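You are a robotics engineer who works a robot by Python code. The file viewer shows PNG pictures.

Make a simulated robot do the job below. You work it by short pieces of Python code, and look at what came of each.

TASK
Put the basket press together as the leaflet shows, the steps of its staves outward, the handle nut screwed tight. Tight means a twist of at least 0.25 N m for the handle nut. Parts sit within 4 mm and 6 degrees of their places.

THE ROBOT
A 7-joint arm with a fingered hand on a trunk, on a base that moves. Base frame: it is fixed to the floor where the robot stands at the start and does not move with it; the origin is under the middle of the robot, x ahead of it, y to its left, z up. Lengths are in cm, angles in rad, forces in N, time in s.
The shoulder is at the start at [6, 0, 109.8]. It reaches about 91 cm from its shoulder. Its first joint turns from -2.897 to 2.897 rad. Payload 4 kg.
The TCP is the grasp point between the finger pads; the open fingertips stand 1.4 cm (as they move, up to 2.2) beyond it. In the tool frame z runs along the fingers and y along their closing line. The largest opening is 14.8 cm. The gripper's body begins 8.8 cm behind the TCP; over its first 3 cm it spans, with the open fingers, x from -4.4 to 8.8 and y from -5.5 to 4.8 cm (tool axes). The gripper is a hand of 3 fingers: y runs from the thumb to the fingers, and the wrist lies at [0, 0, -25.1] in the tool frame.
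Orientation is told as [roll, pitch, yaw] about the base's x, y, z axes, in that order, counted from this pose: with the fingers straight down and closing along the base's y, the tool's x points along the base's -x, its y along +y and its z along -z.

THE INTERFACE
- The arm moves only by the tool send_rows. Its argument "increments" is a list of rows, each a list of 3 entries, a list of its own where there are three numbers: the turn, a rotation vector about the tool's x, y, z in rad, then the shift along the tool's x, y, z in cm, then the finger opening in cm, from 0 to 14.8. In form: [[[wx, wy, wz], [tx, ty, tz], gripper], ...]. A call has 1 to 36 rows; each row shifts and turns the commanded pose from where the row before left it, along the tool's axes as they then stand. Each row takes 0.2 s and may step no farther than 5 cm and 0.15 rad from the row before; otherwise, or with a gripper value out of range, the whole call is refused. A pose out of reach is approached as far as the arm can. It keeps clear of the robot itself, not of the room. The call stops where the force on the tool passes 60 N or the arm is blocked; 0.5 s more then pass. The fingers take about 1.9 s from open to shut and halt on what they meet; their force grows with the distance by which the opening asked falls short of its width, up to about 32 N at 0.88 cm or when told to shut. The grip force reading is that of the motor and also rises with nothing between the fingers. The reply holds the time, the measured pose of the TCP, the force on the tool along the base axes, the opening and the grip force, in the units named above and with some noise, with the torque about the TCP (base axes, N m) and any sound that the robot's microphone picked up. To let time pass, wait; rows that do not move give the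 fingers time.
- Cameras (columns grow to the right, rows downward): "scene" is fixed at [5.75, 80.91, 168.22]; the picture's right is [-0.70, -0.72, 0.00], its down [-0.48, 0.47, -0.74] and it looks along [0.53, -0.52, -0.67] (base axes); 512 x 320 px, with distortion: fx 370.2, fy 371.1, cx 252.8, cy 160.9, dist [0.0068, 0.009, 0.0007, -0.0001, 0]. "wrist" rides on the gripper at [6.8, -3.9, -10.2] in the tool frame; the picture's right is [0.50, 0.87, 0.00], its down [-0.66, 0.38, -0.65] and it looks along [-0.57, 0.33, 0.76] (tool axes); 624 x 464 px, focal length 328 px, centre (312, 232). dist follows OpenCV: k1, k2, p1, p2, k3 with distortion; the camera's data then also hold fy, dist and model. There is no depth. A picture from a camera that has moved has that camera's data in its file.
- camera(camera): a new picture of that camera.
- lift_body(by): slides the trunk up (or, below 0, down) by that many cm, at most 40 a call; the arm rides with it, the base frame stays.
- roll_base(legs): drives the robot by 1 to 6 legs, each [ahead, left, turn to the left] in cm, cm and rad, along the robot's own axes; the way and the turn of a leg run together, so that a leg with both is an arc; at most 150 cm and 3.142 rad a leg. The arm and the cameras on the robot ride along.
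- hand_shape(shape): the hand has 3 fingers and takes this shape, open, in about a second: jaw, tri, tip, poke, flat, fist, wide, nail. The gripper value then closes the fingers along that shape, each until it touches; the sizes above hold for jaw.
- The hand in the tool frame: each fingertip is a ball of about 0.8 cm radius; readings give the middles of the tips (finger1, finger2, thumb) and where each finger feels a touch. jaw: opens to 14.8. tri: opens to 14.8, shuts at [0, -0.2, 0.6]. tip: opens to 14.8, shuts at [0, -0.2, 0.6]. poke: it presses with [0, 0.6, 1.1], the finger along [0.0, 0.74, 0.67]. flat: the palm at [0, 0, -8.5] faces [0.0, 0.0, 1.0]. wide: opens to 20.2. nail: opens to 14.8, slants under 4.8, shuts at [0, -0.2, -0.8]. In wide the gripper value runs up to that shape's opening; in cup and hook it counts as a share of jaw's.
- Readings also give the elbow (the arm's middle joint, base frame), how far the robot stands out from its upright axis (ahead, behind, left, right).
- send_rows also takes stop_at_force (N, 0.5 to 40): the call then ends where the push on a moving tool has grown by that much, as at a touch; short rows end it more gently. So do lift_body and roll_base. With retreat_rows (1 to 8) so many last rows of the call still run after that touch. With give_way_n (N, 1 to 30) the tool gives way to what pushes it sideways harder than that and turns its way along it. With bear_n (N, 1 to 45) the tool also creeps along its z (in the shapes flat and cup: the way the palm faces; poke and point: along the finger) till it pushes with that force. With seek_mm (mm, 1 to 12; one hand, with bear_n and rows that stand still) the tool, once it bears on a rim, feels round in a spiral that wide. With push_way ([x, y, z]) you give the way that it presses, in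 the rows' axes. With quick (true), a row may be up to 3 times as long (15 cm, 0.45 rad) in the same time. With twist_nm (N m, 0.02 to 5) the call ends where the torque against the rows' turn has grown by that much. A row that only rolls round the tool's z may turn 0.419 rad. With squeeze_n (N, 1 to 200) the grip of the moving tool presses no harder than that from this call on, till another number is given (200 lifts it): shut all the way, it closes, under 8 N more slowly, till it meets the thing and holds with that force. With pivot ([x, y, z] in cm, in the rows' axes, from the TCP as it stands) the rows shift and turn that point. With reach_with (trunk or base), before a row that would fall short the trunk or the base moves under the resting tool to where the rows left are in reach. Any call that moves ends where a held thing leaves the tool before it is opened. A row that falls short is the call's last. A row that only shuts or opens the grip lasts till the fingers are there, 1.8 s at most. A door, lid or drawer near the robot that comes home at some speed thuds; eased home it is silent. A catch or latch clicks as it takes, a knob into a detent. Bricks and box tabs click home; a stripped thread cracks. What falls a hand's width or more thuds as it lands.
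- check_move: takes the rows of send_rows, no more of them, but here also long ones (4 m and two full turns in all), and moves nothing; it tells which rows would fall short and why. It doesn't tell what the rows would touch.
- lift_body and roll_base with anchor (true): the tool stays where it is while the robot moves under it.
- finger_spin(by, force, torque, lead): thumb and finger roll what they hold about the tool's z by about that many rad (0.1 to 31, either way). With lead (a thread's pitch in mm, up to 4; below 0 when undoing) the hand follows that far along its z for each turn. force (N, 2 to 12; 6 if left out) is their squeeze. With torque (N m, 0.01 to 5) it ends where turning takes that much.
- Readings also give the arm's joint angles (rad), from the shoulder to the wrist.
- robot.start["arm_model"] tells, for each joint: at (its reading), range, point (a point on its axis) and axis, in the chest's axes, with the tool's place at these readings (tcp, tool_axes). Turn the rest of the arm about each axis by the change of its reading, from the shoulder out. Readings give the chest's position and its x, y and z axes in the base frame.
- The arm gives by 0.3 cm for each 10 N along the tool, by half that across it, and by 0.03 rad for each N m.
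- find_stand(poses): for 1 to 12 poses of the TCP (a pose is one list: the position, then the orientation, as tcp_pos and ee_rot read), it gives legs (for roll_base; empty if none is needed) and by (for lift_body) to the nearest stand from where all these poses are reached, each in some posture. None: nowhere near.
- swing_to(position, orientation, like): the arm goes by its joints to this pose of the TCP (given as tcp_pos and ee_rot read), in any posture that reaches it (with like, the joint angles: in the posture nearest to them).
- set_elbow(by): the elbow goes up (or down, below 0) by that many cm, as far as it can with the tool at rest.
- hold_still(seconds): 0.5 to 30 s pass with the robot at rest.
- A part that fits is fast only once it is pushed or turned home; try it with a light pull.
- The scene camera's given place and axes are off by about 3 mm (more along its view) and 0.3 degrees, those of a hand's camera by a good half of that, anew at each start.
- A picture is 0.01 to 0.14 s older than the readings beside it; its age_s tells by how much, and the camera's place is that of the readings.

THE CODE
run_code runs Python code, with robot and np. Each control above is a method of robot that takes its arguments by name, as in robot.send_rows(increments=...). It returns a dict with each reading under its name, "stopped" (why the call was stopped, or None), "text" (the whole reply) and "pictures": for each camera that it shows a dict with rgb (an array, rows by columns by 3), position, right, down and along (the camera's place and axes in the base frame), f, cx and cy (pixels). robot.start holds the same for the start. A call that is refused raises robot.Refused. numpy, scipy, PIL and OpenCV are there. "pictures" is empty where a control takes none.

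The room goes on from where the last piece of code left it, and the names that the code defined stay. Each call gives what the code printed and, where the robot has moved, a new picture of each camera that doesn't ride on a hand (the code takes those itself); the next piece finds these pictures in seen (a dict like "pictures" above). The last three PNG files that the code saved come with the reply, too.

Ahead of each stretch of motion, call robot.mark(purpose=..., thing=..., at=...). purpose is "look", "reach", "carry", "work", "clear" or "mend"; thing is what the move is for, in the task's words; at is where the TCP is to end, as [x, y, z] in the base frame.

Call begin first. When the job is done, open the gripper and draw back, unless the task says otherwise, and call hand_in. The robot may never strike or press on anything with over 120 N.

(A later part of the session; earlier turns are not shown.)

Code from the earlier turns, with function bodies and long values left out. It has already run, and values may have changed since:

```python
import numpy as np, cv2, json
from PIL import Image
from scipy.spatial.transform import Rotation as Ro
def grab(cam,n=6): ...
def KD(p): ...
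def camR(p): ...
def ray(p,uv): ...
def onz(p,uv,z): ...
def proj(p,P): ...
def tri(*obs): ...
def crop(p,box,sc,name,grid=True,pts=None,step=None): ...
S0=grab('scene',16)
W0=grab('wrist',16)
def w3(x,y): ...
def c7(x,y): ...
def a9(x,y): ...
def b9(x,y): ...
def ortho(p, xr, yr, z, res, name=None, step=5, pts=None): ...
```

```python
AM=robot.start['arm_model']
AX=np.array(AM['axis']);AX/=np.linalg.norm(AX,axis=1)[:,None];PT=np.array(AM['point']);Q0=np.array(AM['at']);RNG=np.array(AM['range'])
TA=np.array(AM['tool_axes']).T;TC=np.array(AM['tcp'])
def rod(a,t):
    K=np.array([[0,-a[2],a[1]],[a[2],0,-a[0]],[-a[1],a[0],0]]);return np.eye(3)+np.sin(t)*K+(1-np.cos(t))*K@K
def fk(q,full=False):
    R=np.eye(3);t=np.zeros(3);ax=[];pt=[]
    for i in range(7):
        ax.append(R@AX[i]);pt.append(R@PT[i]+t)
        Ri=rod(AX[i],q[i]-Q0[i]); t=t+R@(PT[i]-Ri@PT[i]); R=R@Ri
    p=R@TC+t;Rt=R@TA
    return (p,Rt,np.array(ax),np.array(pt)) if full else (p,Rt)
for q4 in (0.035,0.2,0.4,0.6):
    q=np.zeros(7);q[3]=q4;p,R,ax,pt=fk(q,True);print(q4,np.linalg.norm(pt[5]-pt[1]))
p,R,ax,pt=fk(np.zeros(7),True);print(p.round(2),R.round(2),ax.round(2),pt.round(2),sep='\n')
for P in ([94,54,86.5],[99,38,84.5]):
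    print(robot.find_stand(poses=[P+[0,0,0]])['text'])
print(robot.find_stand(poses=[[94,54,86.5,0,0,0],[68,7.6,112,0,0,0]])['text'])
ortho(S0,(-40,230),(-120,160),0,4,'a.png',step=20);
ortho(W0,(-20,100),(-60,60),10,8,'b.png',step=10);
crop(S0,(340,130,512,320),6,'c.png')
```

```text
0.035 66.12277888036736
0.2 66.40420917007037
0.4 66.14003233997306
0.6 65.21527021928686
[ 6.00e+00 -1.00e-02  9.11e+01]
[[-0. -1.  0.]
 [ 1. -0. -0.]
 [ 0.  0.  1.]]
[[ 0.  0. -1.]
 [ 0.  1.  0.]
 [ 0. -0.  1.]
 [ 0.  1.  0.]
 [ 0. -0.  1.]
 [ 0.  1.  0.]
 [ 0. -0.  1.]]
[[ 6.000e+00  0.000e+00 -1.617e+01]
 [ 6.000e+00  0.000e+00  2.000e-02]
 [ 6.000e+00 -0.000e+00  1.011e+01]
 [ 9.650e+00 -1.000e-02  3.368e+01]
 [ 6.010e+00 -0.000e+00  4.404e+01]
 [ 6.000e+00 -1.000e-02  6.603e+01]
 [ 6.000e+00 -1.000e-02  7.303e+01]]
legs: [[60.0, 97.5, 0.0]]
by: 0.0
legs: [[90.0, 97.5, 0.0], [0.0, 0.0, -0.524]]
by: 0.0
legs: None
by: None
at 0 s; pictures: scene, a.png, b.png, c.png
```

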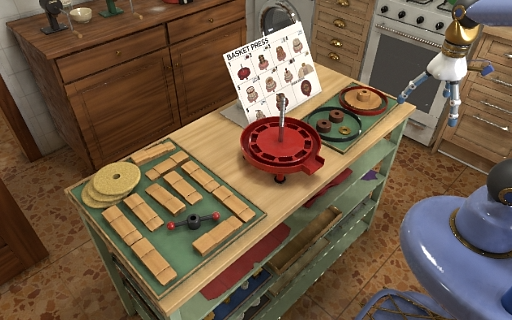

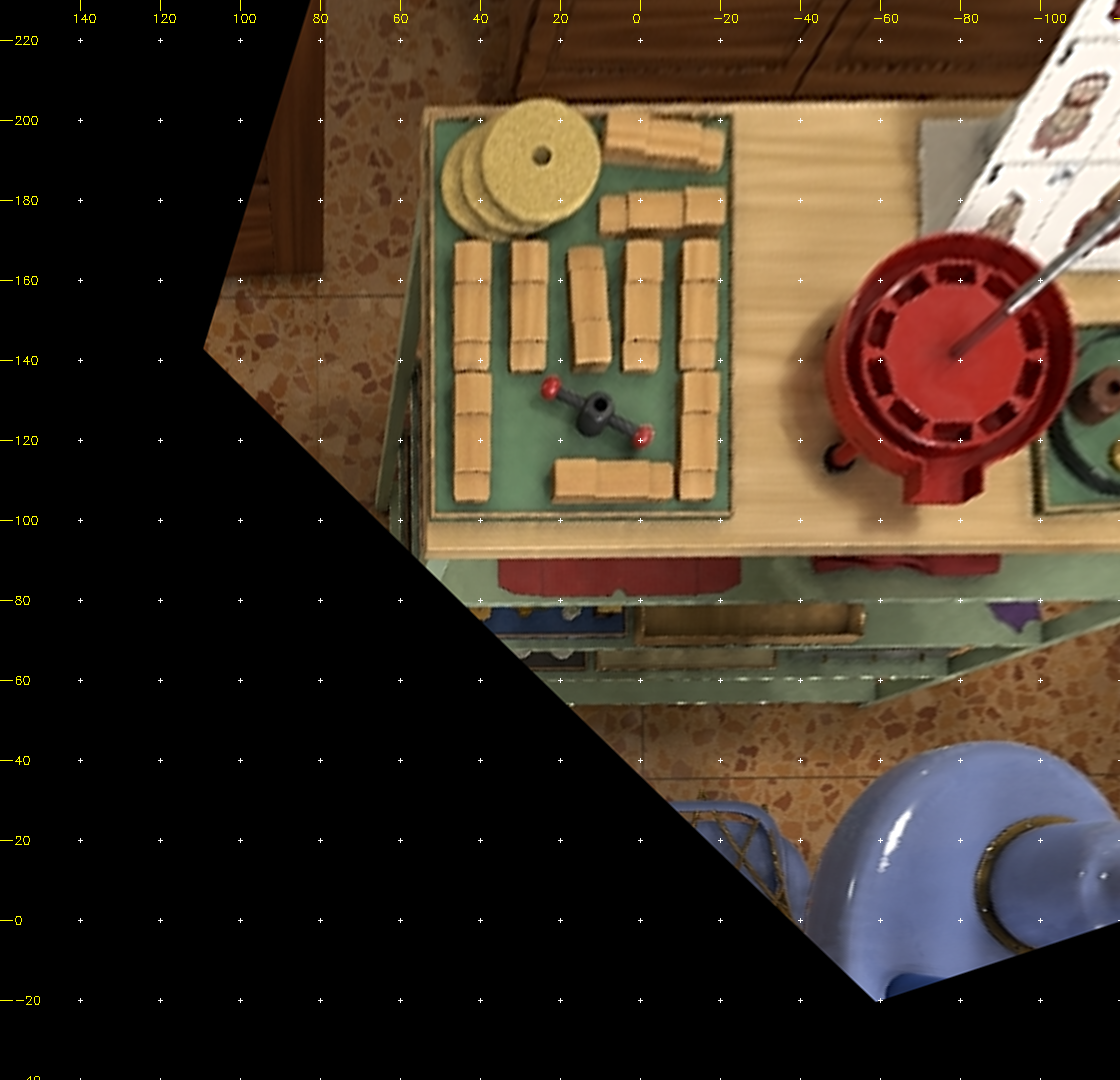

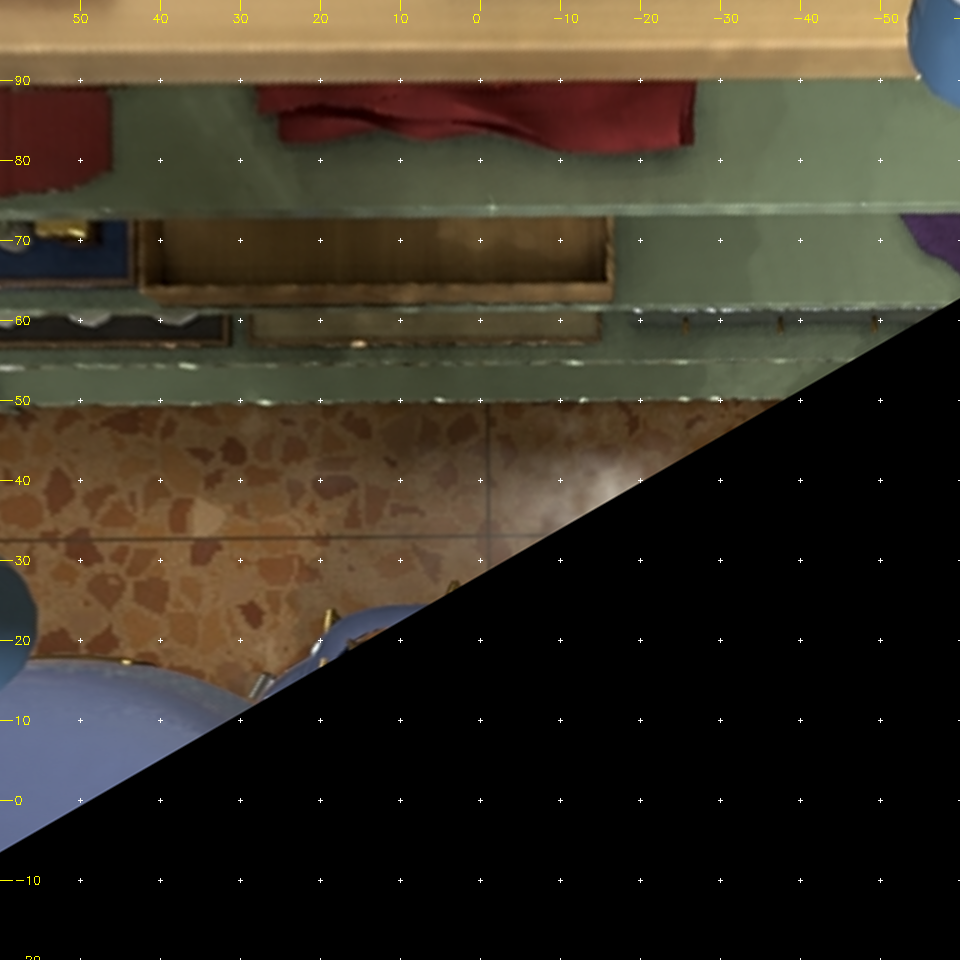

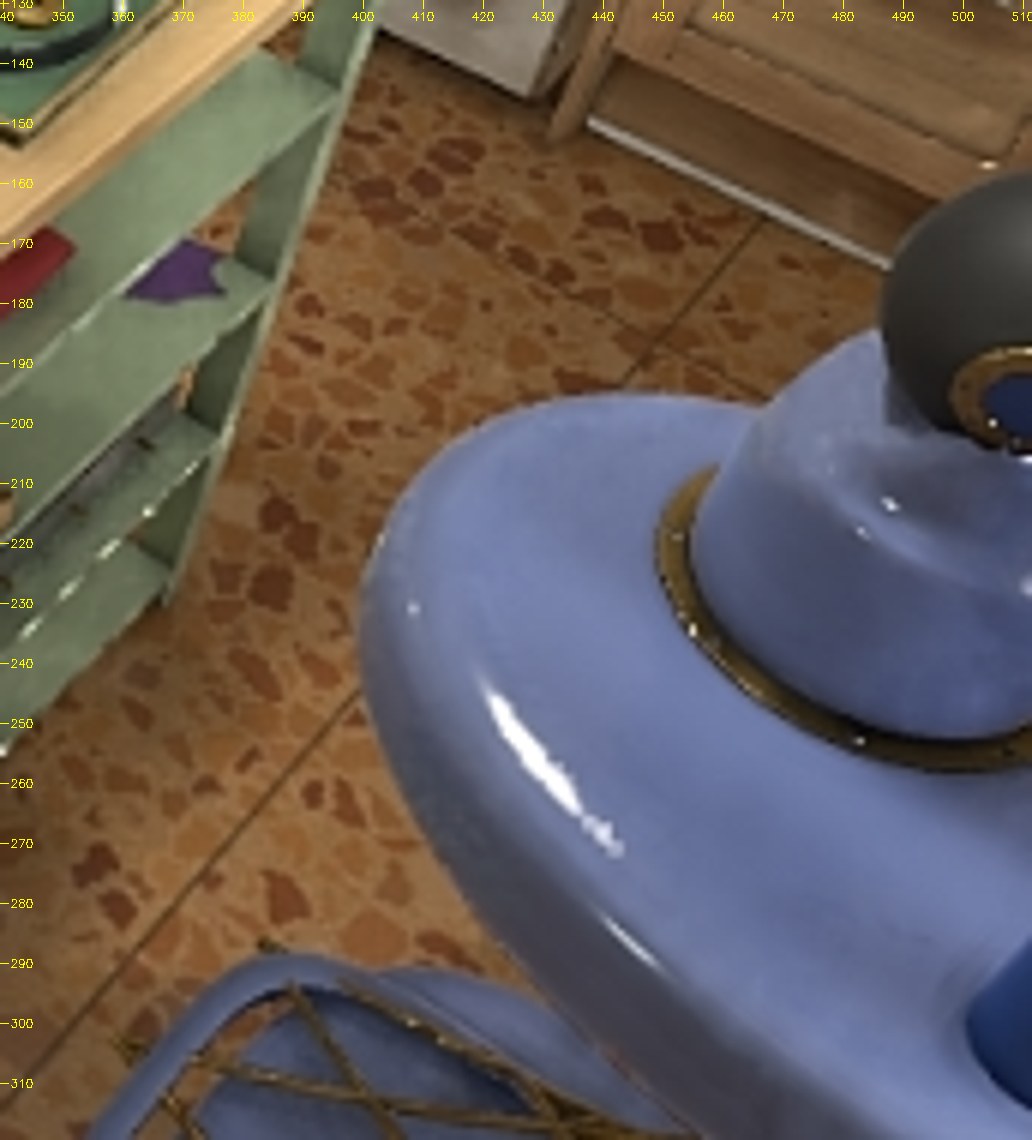

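```python
R0=np.diag([-1.,1,-1])
def Rof(e): return Ro.from_euler('xyz',e).as_matrix()@R0
def eof(R): return Ro.from_matrix(R@R0).as_euler('xyz')
def rv(R): return Ro.from_matrix(R).as_rotvec()
def ex(w): return Ro.from_rotvec(w).as_matrix()
def row(p,R,p2,R2,g): return [list(map(float,rv(R.T@R2))),list(map(float,R.T@(np.array(p2)-p))),float(g)]
p=np.array(robot.start['tcp_pos']);R=Rof(robot.start['ee_rot'])
for x in (69,70,71,71.5,72,72.5):
    r=robot.check_move(increments=[row(p,R,[x,0,85],R,14.8)]);print(x,r['text'])
print(r.keys())
crop(W0,(370,0,624,110),5,'a.png')
crop(S0,(340,270,470,320),9,'b.png')
```

```text
69 every row is in reach
fingertips at the last pose, as now bent (base frame): [[61.9, 4.0, 84.4], [76.1, 4.0, 84.4], [69.0, -8.3, 84.4]]
70 every row is in reach
fingertips at the last pose, as now bent (base frame): [[62.9, 4.0, 84.4], [77.1, 4.0, 84.4], [70.0, -8.3, 84.4]]
71 every row is in reach
fingertips at the last pose, as now bent (base frame): [[63.9, 4.0, 84.4], [78.1, 4.0, 84.4], [71.0, -8.3, 84.4]]
71.5 every row is in reach
fingertips at the last pose, as now bent (base frame): [[64.4, 4.0, 84.4], [78.6, 4.0, 84.4], [71.5, -8.3, 84.4]]
72 every row is in reach
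fingertips at the last pose, as now bent (base frame): [[64.9, 4.0, 84.4], [79.1, 4.0, 84.4], [72.0, -8.3, 84.4]]
72.5 every row is in reach
fingertips at the last pose, as now bent (base frame): [[65.4, 4.0, 84.4], [79.6, 4.0, 84.4], [72.5, -8.3, 84.4]]
dict_keys(['stopped', 'text', 'every row is in reach', 'fingertips at the last pose, as now bent (base frame)', 'pictures'])
at 0 s; pictures: scene, a.png, b.png
```

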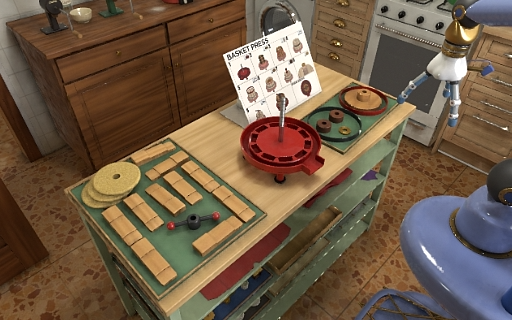

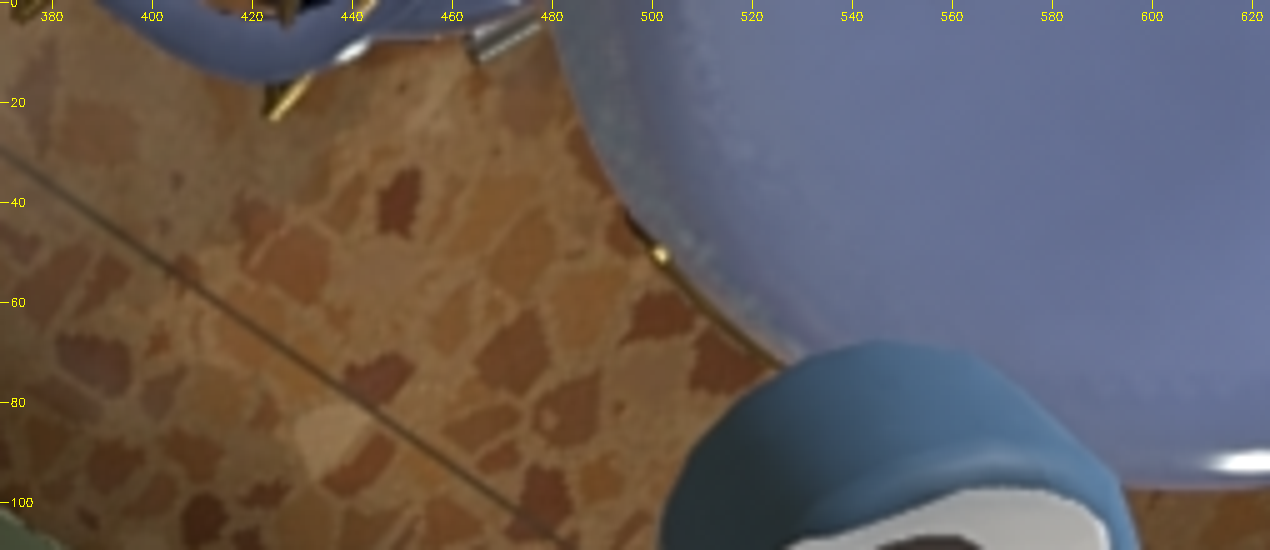

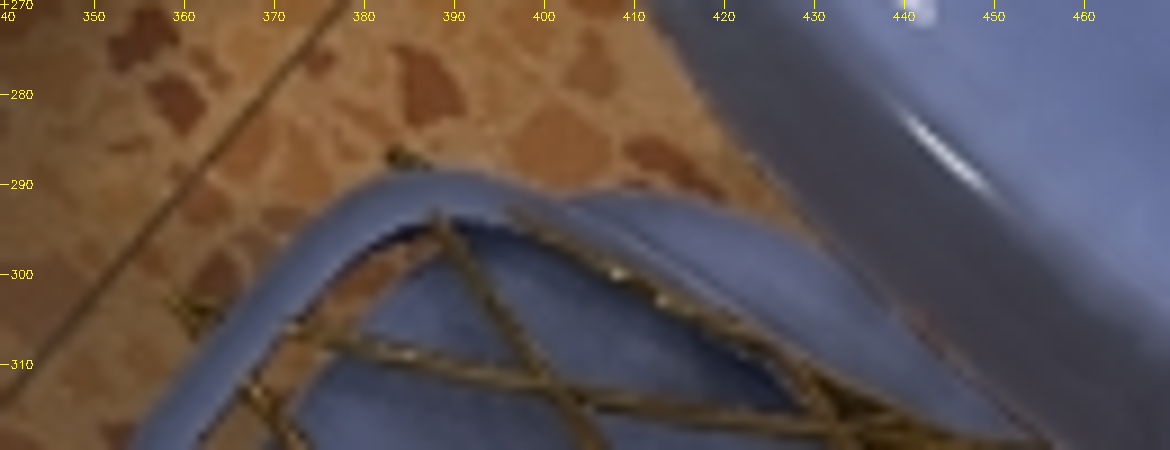

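```python
def ony(p,uv,y):
    o,d=ray(p,uv); return o+d*(y-o[1])/d[1]
br=onz(S0,(321.3,90),83.3);print(br,ony(S0,(300,21),br[1]))
CAMP=np.array([6.8,-3.9,-10.2]);
Rw=camR(W0); CAMR=Rw@Rof(robot.start['ee_rot'])   # rows: cam axes in tool frame
print(CAMR.round(4), Rof(robot.start['ee_rot']).T@(W0['position']-np.array(robot.start['tcp_pos'])))
def vcam(p,R):
    A=CAMR@R.T; return dict(position=np.array(p)+R@CAMP,right=A[0],down=A[1],along=A[2],f=328.4,cx=312,cy=232)
tr=ony(S0,(300,21),br[1]);tl=onz(S0,(223,53.8),tr[2]);print(tl)
L=[br,tr,tl,[br[0],tl[1],br[2]]]
def tiltR(yaw,az,t): # yaw about z, then lean tool z toward azimuth az by t (degrees)
    a=np.radians(az); return ex(np.radians(t)*np.array([np.sin(a),-np.cos(a),0]))@Rof([0,0,np.radians(yaw)])
for P,yaw,t in (([62,-10,114],-40,25),([62,-10,116],-40,30),([64,-12,114],-35,28)):
    Rr=tiltR(yaw,yaw+30,t);c=vcam(P,Rr);print(c['position'].round(1),proj(c,L).round(0).tolist(),proj(c,[[68,7.6,91],[68,7.6,108]]).round(0).tolist())
```

```text
[ 85.60111075 -38.15418558  83.3       ] [100.61166785 -38.15418558 109.14319742]
[[ 0.4991  0.8665 -0.0013]
 [-0.6552  0.3764 -0.6551]
 [-0.5671  0.3278  0.7556]] [  6.69399665  -4.003506   -10.19600159]
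[100.24543282   3.71553471 109.14319742]
[ 50.8  -8.  119.9] [[160.0, 121.0], [184.0, 307.0], [452.0, 296.0], [442.0, 82.0]] [[554.0, -41.0], [648.0, 138.0]]
[ 50.3  -7.9 120.9] [[157.0, 85.0], [188.0, 272.0], [448.0, 261.0], [445.0, 43.0]] [[566.0, -93.0], [644.0, 98.0]]
[ 52.3 -11.  119.3] [[139.0, 84.0], [164.0, 288.0], [443.0, 282.0], [446.0, 61.0]] [[592.0, -71.0], [692.0, 125.0]]
at 0 s; pictures: none, as the robot has not moved
```

```python
from scipy.spatial.transform import Slerp
from scipy.interpolate import PchipInterpolator
ST={'p':np.array(robot.start['tcp_pos']),'R':Rof(robot.start['ee_rot']),'g':14.8,'last':robot.start}
LOG=[]
def upd(r,show=True):
    ST['last']=r; LOG.append({k:v for k,v in r.items() if k!='pictures'})
    if show:
        t=[l for l in r['text'].split('\n') if not l.startswith(('chest axes','elbow','trunk travel','stands out','shape','robot x'))]
        print(' | '.join(t))
        if r['stopped']: print('STOPPED',r['stopped'])
    return r
def meas(n=6):
    P=[];A=[]
    for i in range(n):
        c=robot.camera(camera='wrist')['pictures']['wrist']; P.append(c['position']);A.append(camR(c))
    u,_,vt=np.linalg.svd(np.mean(A,0));A=u@vt
    R=A.T@CAMR; return np.mean(P,0)-R@CAMP,R
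def plan(wps,p=None,R=None,g=None,v=4.0,w=0.12,ease=True):
    # wps: list of (pos,R or None,g or None); one flowing path through them
    p=ST['p'] if p is None else p;R=ST['R'] if R is None else R;g=ST['g'] if g is None else g
    P=[np.array(p,float)];RR=[R];G=[g]
    for q,Rq,gq in wps:
        P.append(np.array(q,float));RR.append(RR[-1] if Rq is None else Rq);G.append(G[-1] if gq is None else gq)
    d=[max(np.linalg.norm(P[i+1]-P[i])/v,np.linalg.norm(rv(RR[i].T@RR[i+1]))/w,1e-3) for i in range(len(P)-1)]
    s=np.r_[0,np.cumsum(d)]
    fp=PchipInterpolator(s,np.array(P)) if len(P)>2 else (lambda t:P[0]+(P[1]-P[0])*t/s[-1])
    fr=Slerp(s,Ro.from_matrix(np.array(RR)))
    n=max(1,int(np.ceil(s[-1]+(1.0 if ease and s[-1]>1.5 else 0))))
    while True:
        ww=np.ones(n)
        if ease and n>2: ww[0]=ww[-1]=.5
        ts=np.minimum(np.cumsum(ww)/ww.sum()*s[-1],s[-1])
        ps=[P[0]]+[np.array(fp(t)) for t in ts];Rs=[RR[0]]+[fr(t).as_matrix() for t in ts]
        rows=[row(ps[i],Rs[i],ps[i+1],Rs[i+1],np.interp(ts[i],s,G)) for i in range(n)]
        if all(np.linalg.norm(r[0])<.149 and np.linalg.norm(r[1])<4.95 for r in rows): break
        n+=1
    return rows,ps,Rs,G[-1]
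def go(wps,v=4.0,w=0.12,ease=True,show=True,extra=0,**kw):
    rows,ps,Rs,g=plan(wps,v=v,w=w,ease=ease)
    rows+= [[[0,0,0],[0,0,0],g]]*extra
    for i in range(0,len(rows),36):
        r=robot.send_rows(increments=rows[i:i+36],**kw)
        if r['stopped']: break
    upd(r,show); ST['g']=g
    if r['stopped'] or kw.get('bear_n') or kw.get('give_way_n'): ST['p'],ST['R']=meas()
    else: ST['p'],ST['R']=ps[-1],Rs[-1]
    return r
def chk(wps,**k):
    rows=plan(wps,**k)[0]
    print(len(rows),robot.check_move(increments=rows[:36])['text'])
Ps=np.array([robot.camera(camera='wrist')['pictures']['wrist']['position'] for i in range(8)]);print(Ps.std(0))
_r=np.array([.5,np.sqrt(3)/2,0]);_a=np.array([-.5668,.3272,.7559]);_a/=np.linalg.norm(_a);_a-=_r*(_r@_a);CAMR=np.array([_r,np.cross(_a,_r),_a])
print(meas(), CAMR)
Rl=tiltR(-40,-10,25)
chk([([60,-10,118],Rl,20.2)],g=14.8) if False else None
robot.mark(purpose='look',thing='leaflet',at=[60,-10,118])
upd(robot.hand_shape(shape='wide'));ST['g']=20.2
go([([60,-10,118],Rl,20.2)])
W1=grab('wrist',12);print(meas())
Image.fromarray(W1['rgb']).rotate(180).resize((1560,1160),Image.BICUBIC).save('a.png')
```

```text
[0.00000000e+00 0.00000000e+00 1.42108547e-14]
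(array([ 32.48929408, -13.68556587, 111.47122586]), array([[-9.99999997e-01,  6.46270007e-06, -7.16767767e-05],
       [ 6.43180687e-06,  9.99999903e-01,  4.39043862e-04],
       [ 7.16796075e-05,  4.39043400e-04, -9.99999900e-01]])) [[ 0.5         0.8660254   0.        ]
 [-0.65472456  0.3780054  -0.65455913]
 [-0.56686484  0.32727957  0.75601081]]
time_s: 0.9 | tcp_pos: [32.38, -13.59, 111.47] | ee_rot: [-0.001, 0.0, 0.001] | contact_force: [-0.1, 0.6, 0.9] | ft_torque: [0.04, 0.04, 0.01] | gripper_width: 20.21 | grip_force: 0.1 | fingertips: [[9.54, 5.49, -1.08], [-9.48, 5.44, -1.14], [-0.03, -10.91, -1.36]] | joint angles: [-0.141, -0.202, -0.536, 2.072, -0.108, 1.246, -1.922] | chest position: [-0.09, 0.01, 109.82]
time_s: 3.3 | tcp_pos: [59.92, -10.09, 118.04] | ee_rot: [0.23, -0.371, -0.746] | contact_force: [0.0, -0.4, 0.7] | ft_torque: [0.04, 0.0, 0.0] | gripper_width: 20.21 | grip_force: 0.2 | fingertips: [[9.53, 5.46, -1.2], [-9.48, 5.52, -1.22], [-0.03, -10.91, -1.36]] | joint angles: [-0.187, 0.271, -0.475, 1.461, 0.183, 1.009, -1.182] | joints allow a turn about the tool's z of: [4.712, -1.92] | chest position: [-0.09, 0.02, 109.82]
(array([ 59.86092414, -10.04926454, 117.99814482]), array([[-0.68567004,  0.59866267,  0.41407681],
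       [ 0.63114968,  0.77235559, -0.0715327 ],
       [-0.36263849,  0.21229662, -0.90742684]]))
at 3 s; pictures: scene, a.png
```

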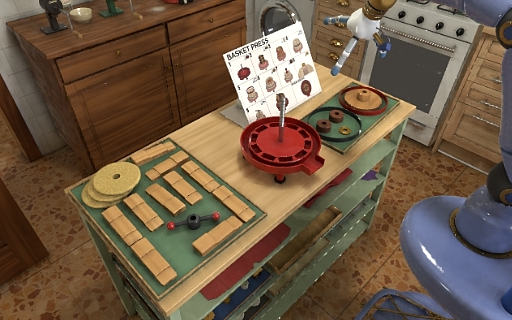

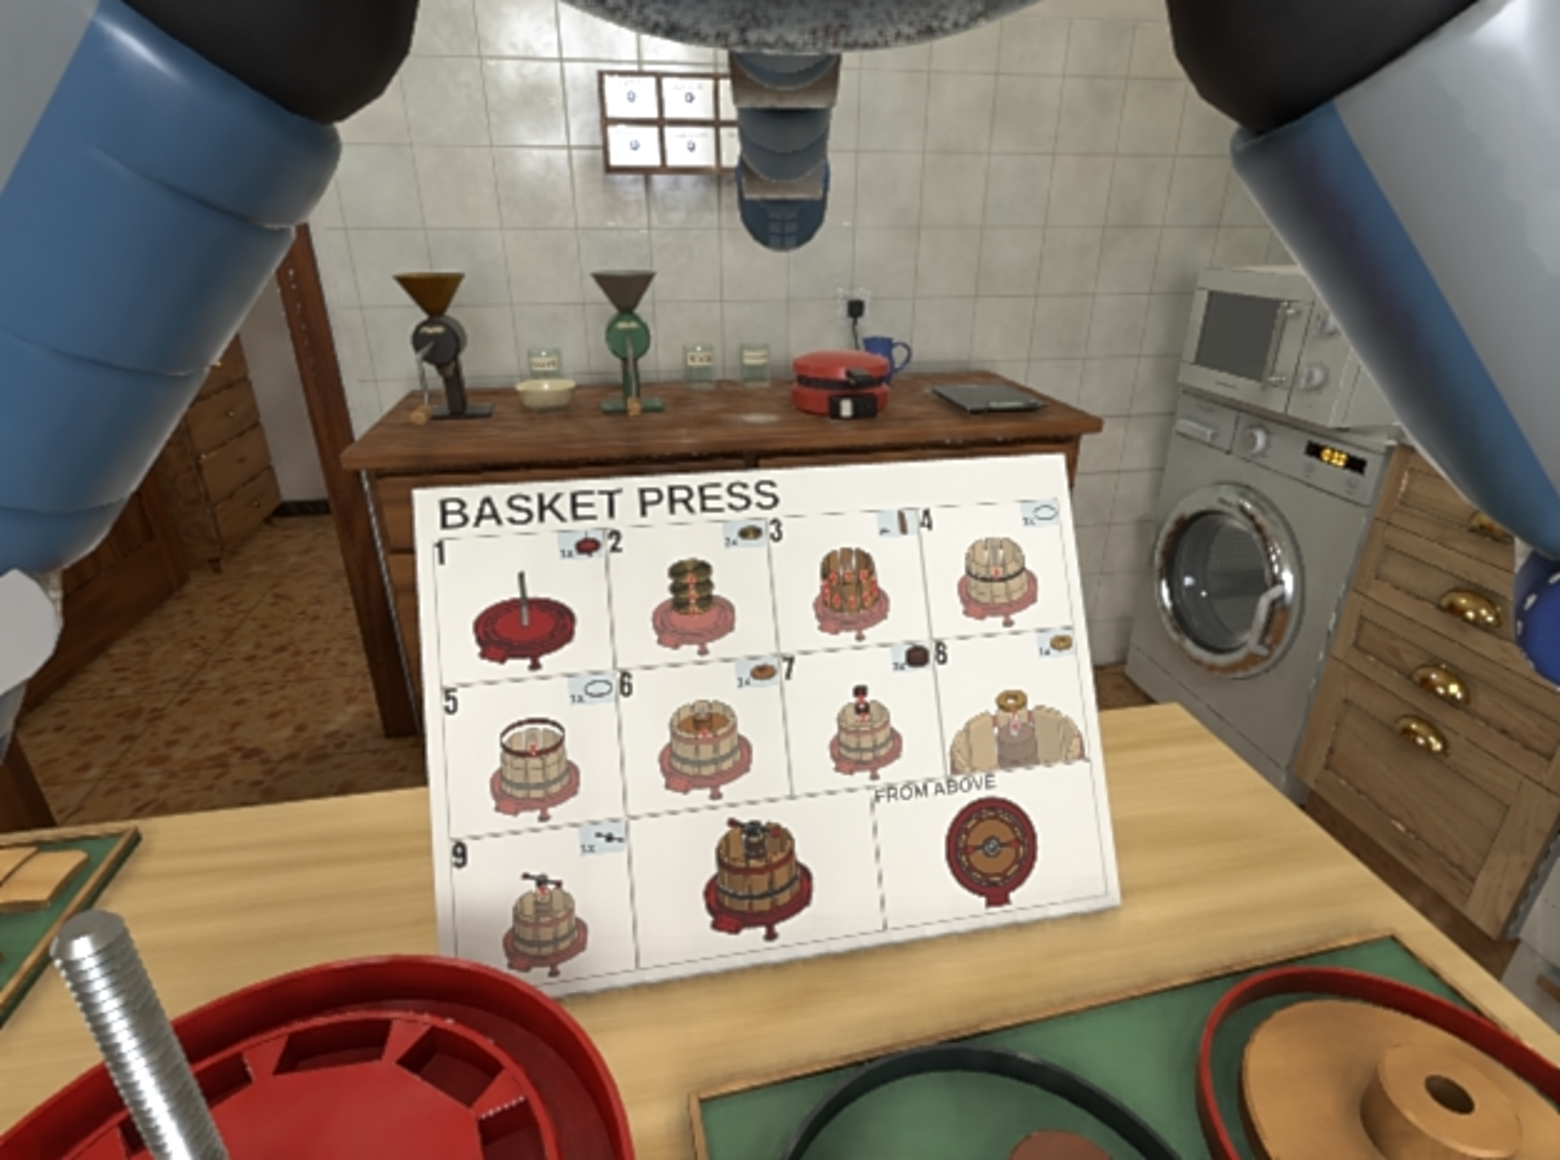

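```python
W1=grab('wrist',30)
F=dict(W1);F['rgb']=W1['rgb'][::-1,::-1].copy()
crop(F,(235,195,445,330),7,'a.png',grid=False)
crop(F,(170,300,450,400),5.5,'b.png',grid=False)
crop(F,(0,355,270,464),5.5,'c.png',grid=False)
```

```text
at 3 s; pictures: a.png, b.png, c.png
```

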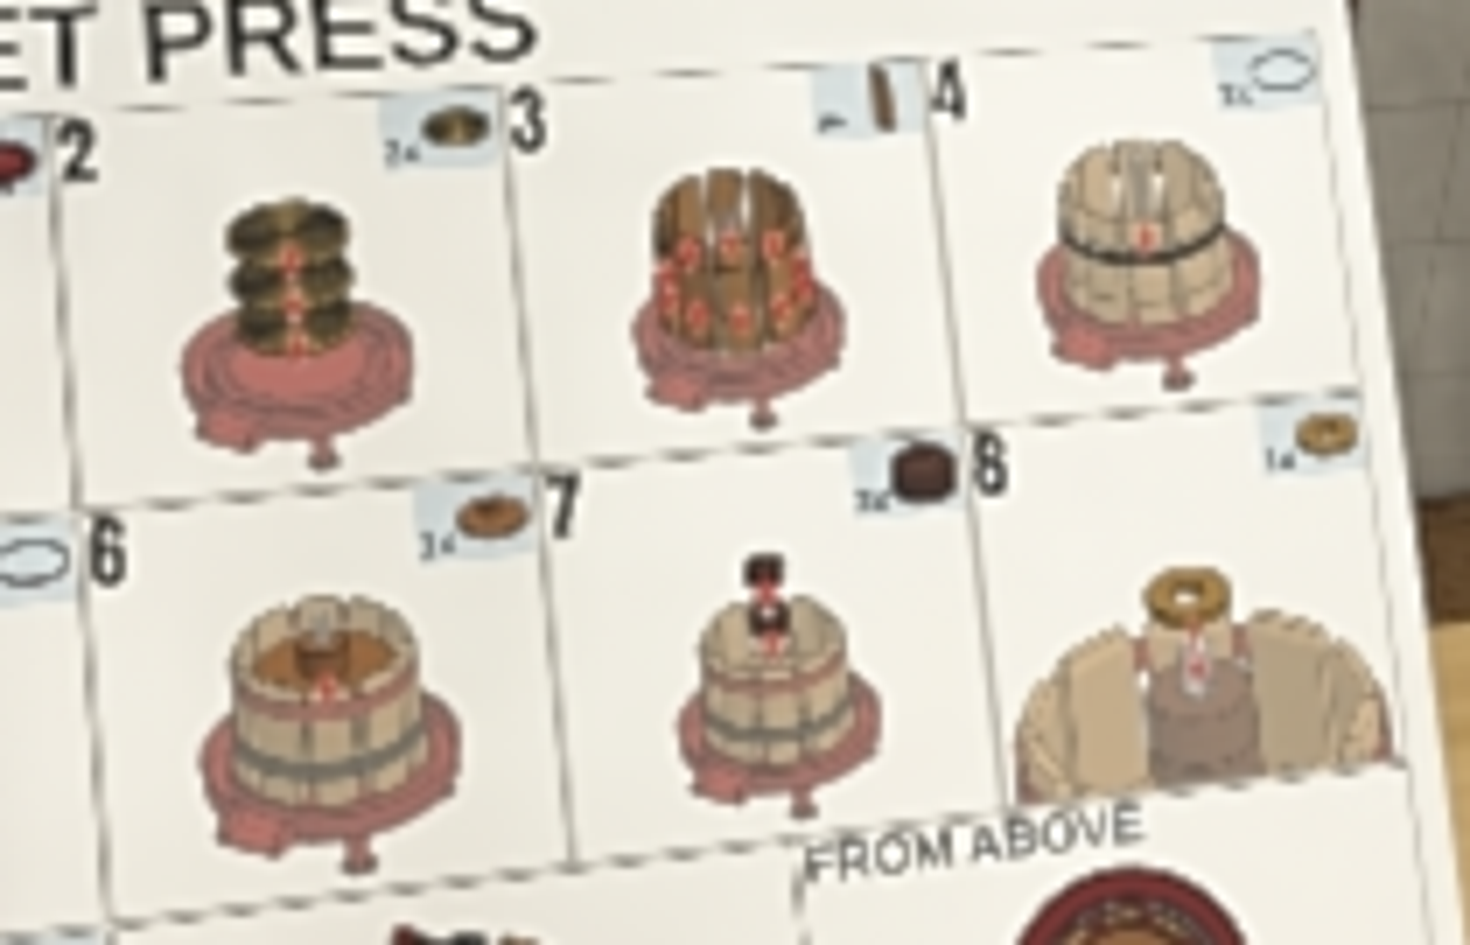

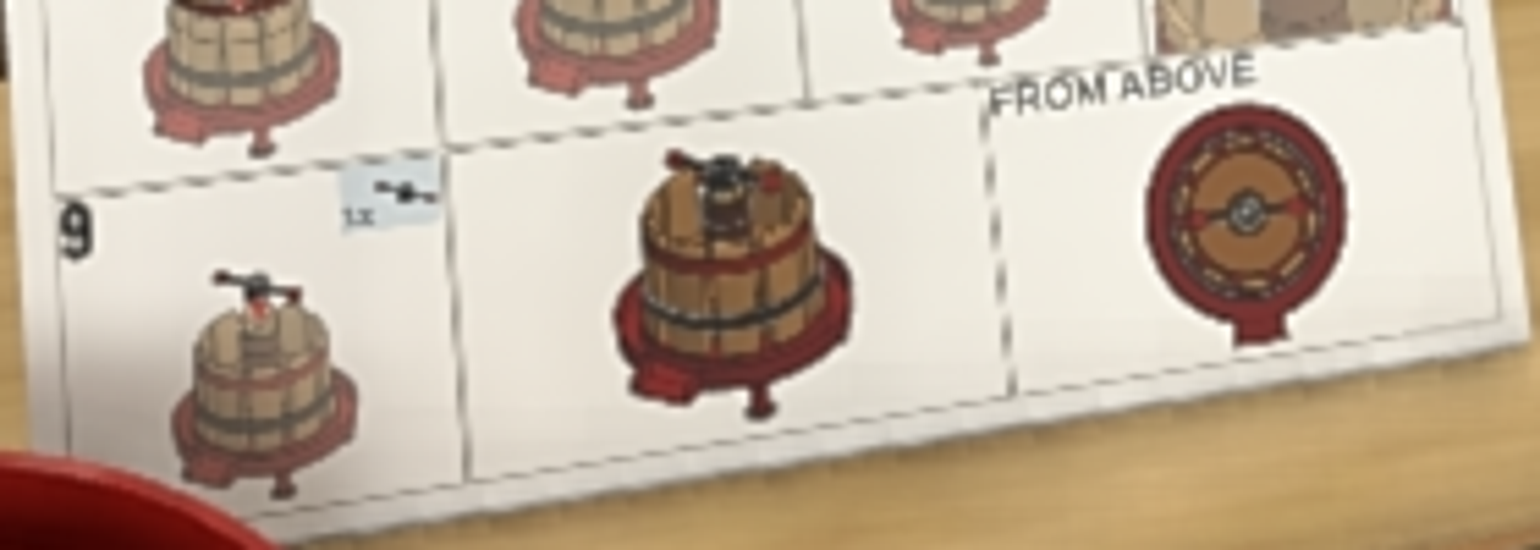

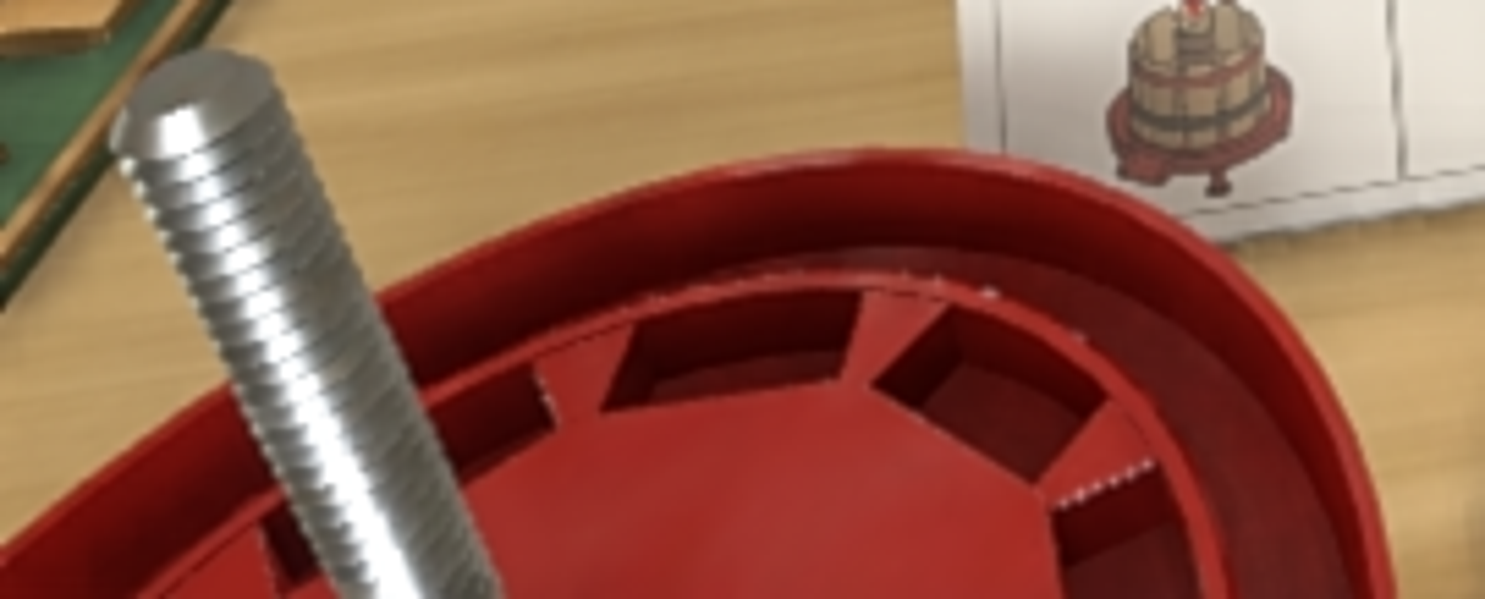

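```python
SH={}  # saved wrist shots
SH['W0']=W0;SH['W1']=W1
def sync():
    r=ST['last'];p,R=meas(1);ST['p']=(p+np.array(r['tcp_pos']))/2;ST['R']=R
def roll(legs,**k):
    r=upd(robot.roll_base(legs=legs,**k));print(r['robot x, y, heading'],r['stands out']);sync();return r
robot.mark(purpose='reach',thing='press mat',at=[92,54,87])
roll([[20,48,0]])
SH['W2']=grab('wrist',8)
Image.fromarray(SH['W2']['rgb']).rotate(180).resize((1248,928),Image.BICUBIC).save('a.png')
print(ST['p'])
```

```text
time_s: 6.5 | tcp_pos: [79.56, 37.09, 118.11] | ee_rot: [0.23, -0.372, -0.748] | contact_force: [-1.0, 0.2, -0.4] | ft_torque: [0.02, -0.01, 0.02] | gripper_width: 20.21 | grip_force: 0.1 | fingertips: [[9.53, 5.46, -1.2], [-9.48, 5.52, -1.22], [-0.03, -10.91, -1.36]] | joint angles: [-0.185, 0.269, -0.475, 1.463, 0.185, 1.009, -1.183] | chest position: [19.81, 47.25, 109.85]
[19.44, 47.19, -0.005] [70.5, 32.0, 32.7, 31.2]
[ 79.57834046  37.07410449 117.99550817]
at 6 s; pictures: scene, a.png
```

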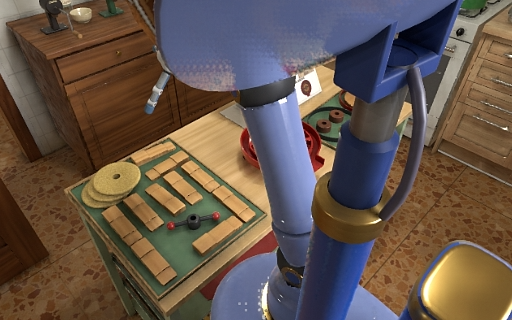

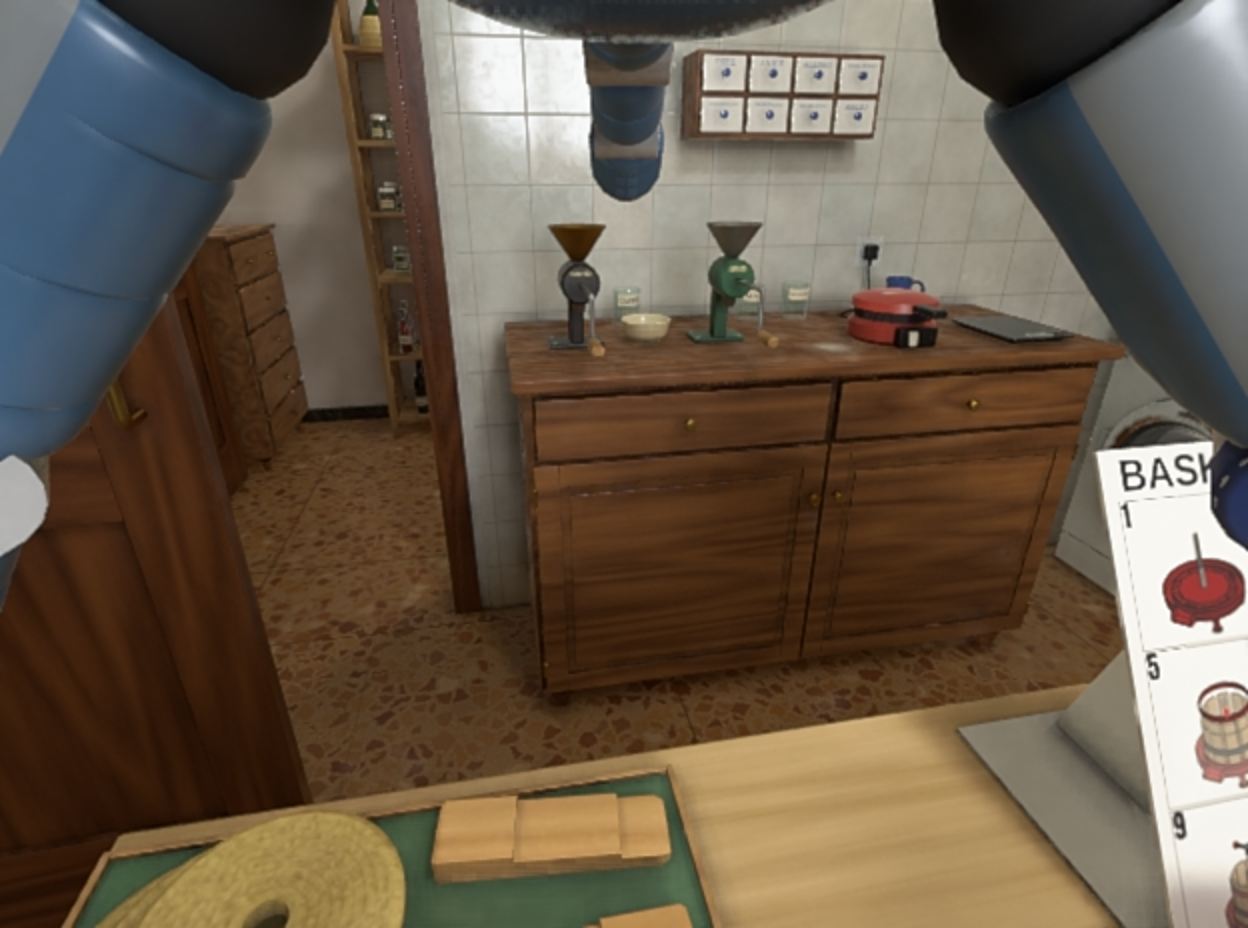

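```python
def show(p,name='a.png',sc=2,rot=True):
    im=Image.fromarray(p['rgb'])
    if rot: im=im.rotate(180)
    im.resize((int(im.width*sc),int(im.height*sc)),Image.BICUBIC).save(name)
def shot(n,name='a.png',k=8,sc=2):
    SH[n]=grab('wrist',k);SH[n]['tcp']=(ST['p'].copy(),ST['R'].copy(),ST['last']['tcp_pos'],ST['last']['ee_rot'])
    if name: crop(SH[n],(0,0,624,464),sc,name,step=40)
    return SH[n]
Ry=lambda d:Rof([0,0,np.radians(d)])
go([([82,43,106],Ry(15),None)])
shot('W3')
ortho(SH['W3'],(70,108),(28,72),84.7,25,'b.png');
```

```text
time_s: 8.9 | tcp_pos: [82.08, 42.84, 105.94] | ee_rot: [0.002, -0.001, 0.26] | contact_force: [-0.8, -0.6, -0.2] | ft_torque: [0.03, -0.03, 0.0] | gripper_width: 20.21 | grip_force: 0.1 | fingertips: [[9.53, 5.46, -1.2], [-9.48, 5.52, -1.22], [-0.03, -10.91, -1.36]] | joint angles: [-0.047, 0.689, -0.227, 1.086, 0.148, 1.381, -1.991] | joints allow a turn about the tool's z of: [5.411, -1.222] | chest position: [19.74, 47.15, 109.81]
at 9 s; pictures: scene, a.png, b.png
```

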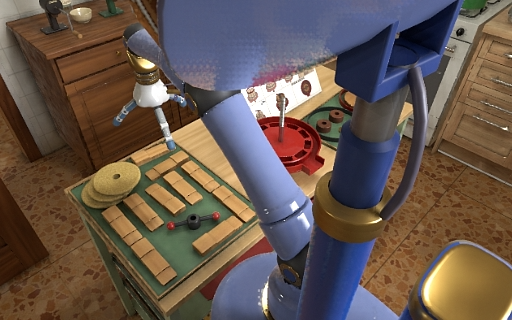

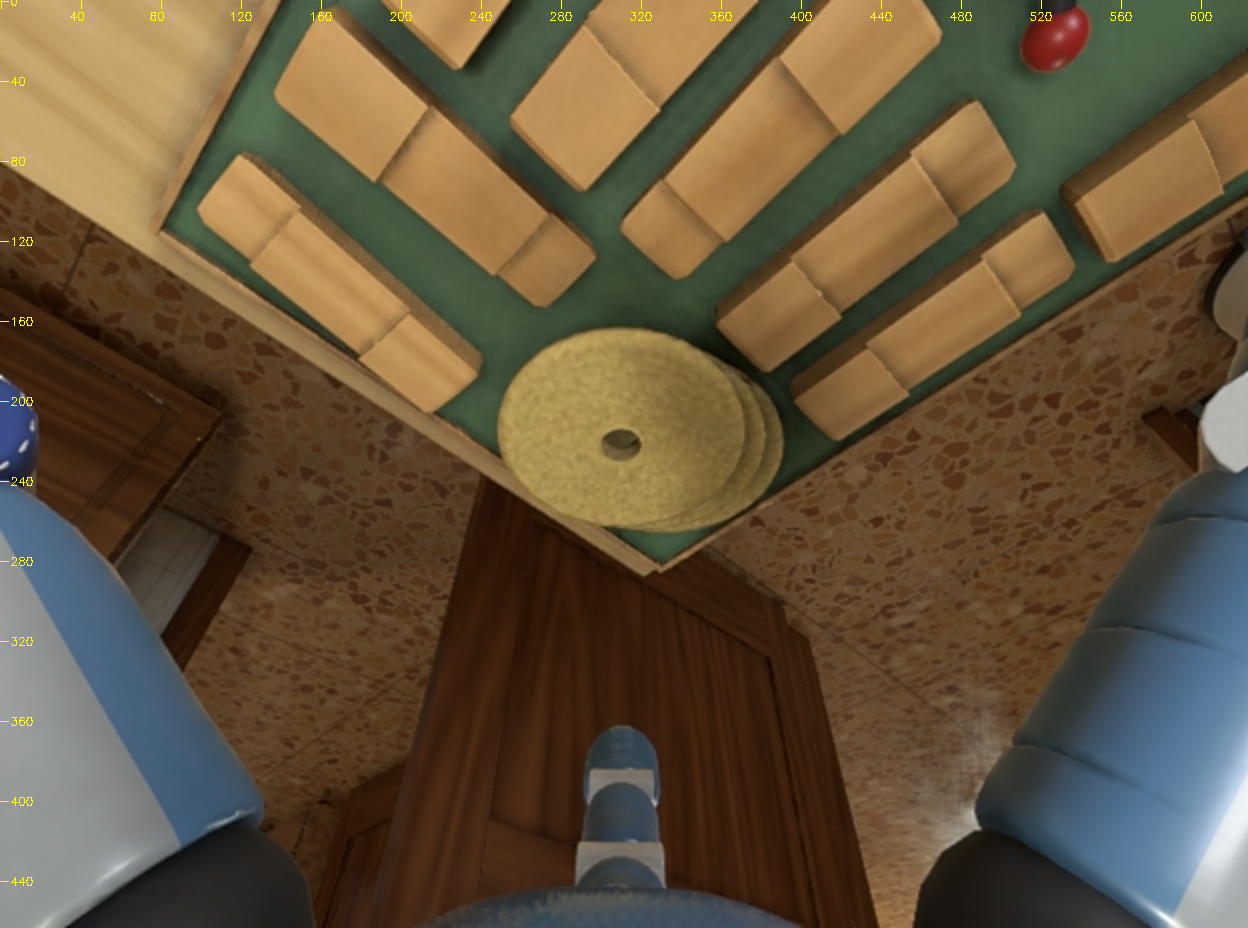

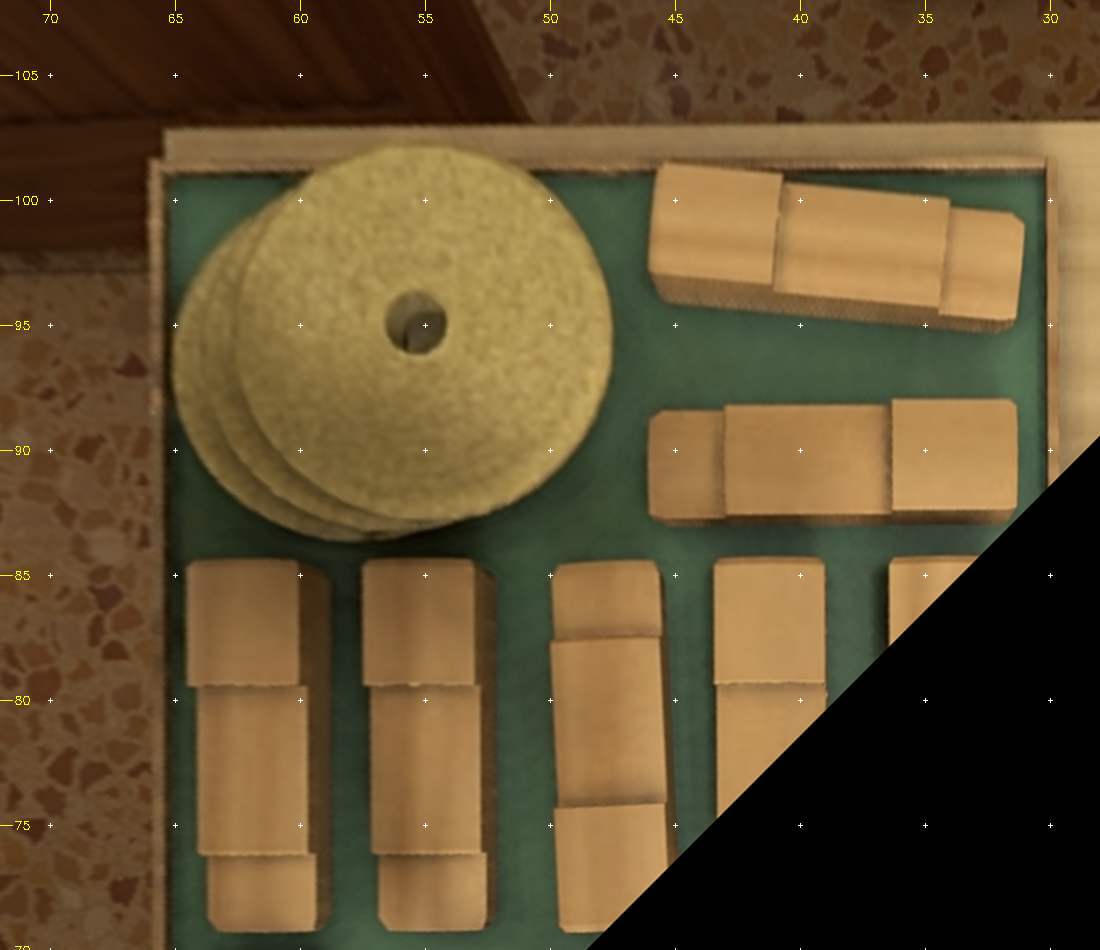

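```python
go([([89.5,52,95],Ry(30),None)])
shot('W4')
ortho(SH['W4'],(80,108),(40,72),86.5,30,'b.png');
crop(SH['W3'],(70,60,420,300),4,'c.png')
```

```text
time_s: 10.5 | tcp_pos: [89.64, 51.82, 94.73] | ee_rot: [0.001, -0.003, 0.521] | contact_force: [0.3, -0.5, 0.2] | ft_torque: [0.03, 0.04, -0.07] | gripper_width: 20.21 | grip_force: 0.0 | fingertips: [[9.53, 5.46, -1.2], [-9.48, 5.52, -1.22], [-0.03, -10.91, -1.36]] | joint angles: [-0.117, 1.094, -0.129, 0.661, 0.119, 1.391, -2.059] | joints allow a turn about the tool's z of: [5.236, -1.047] | chest position: [19.73, 47.15, 109.81]
at 10 s; pictures: scene, a.png, b.png, c.png
```

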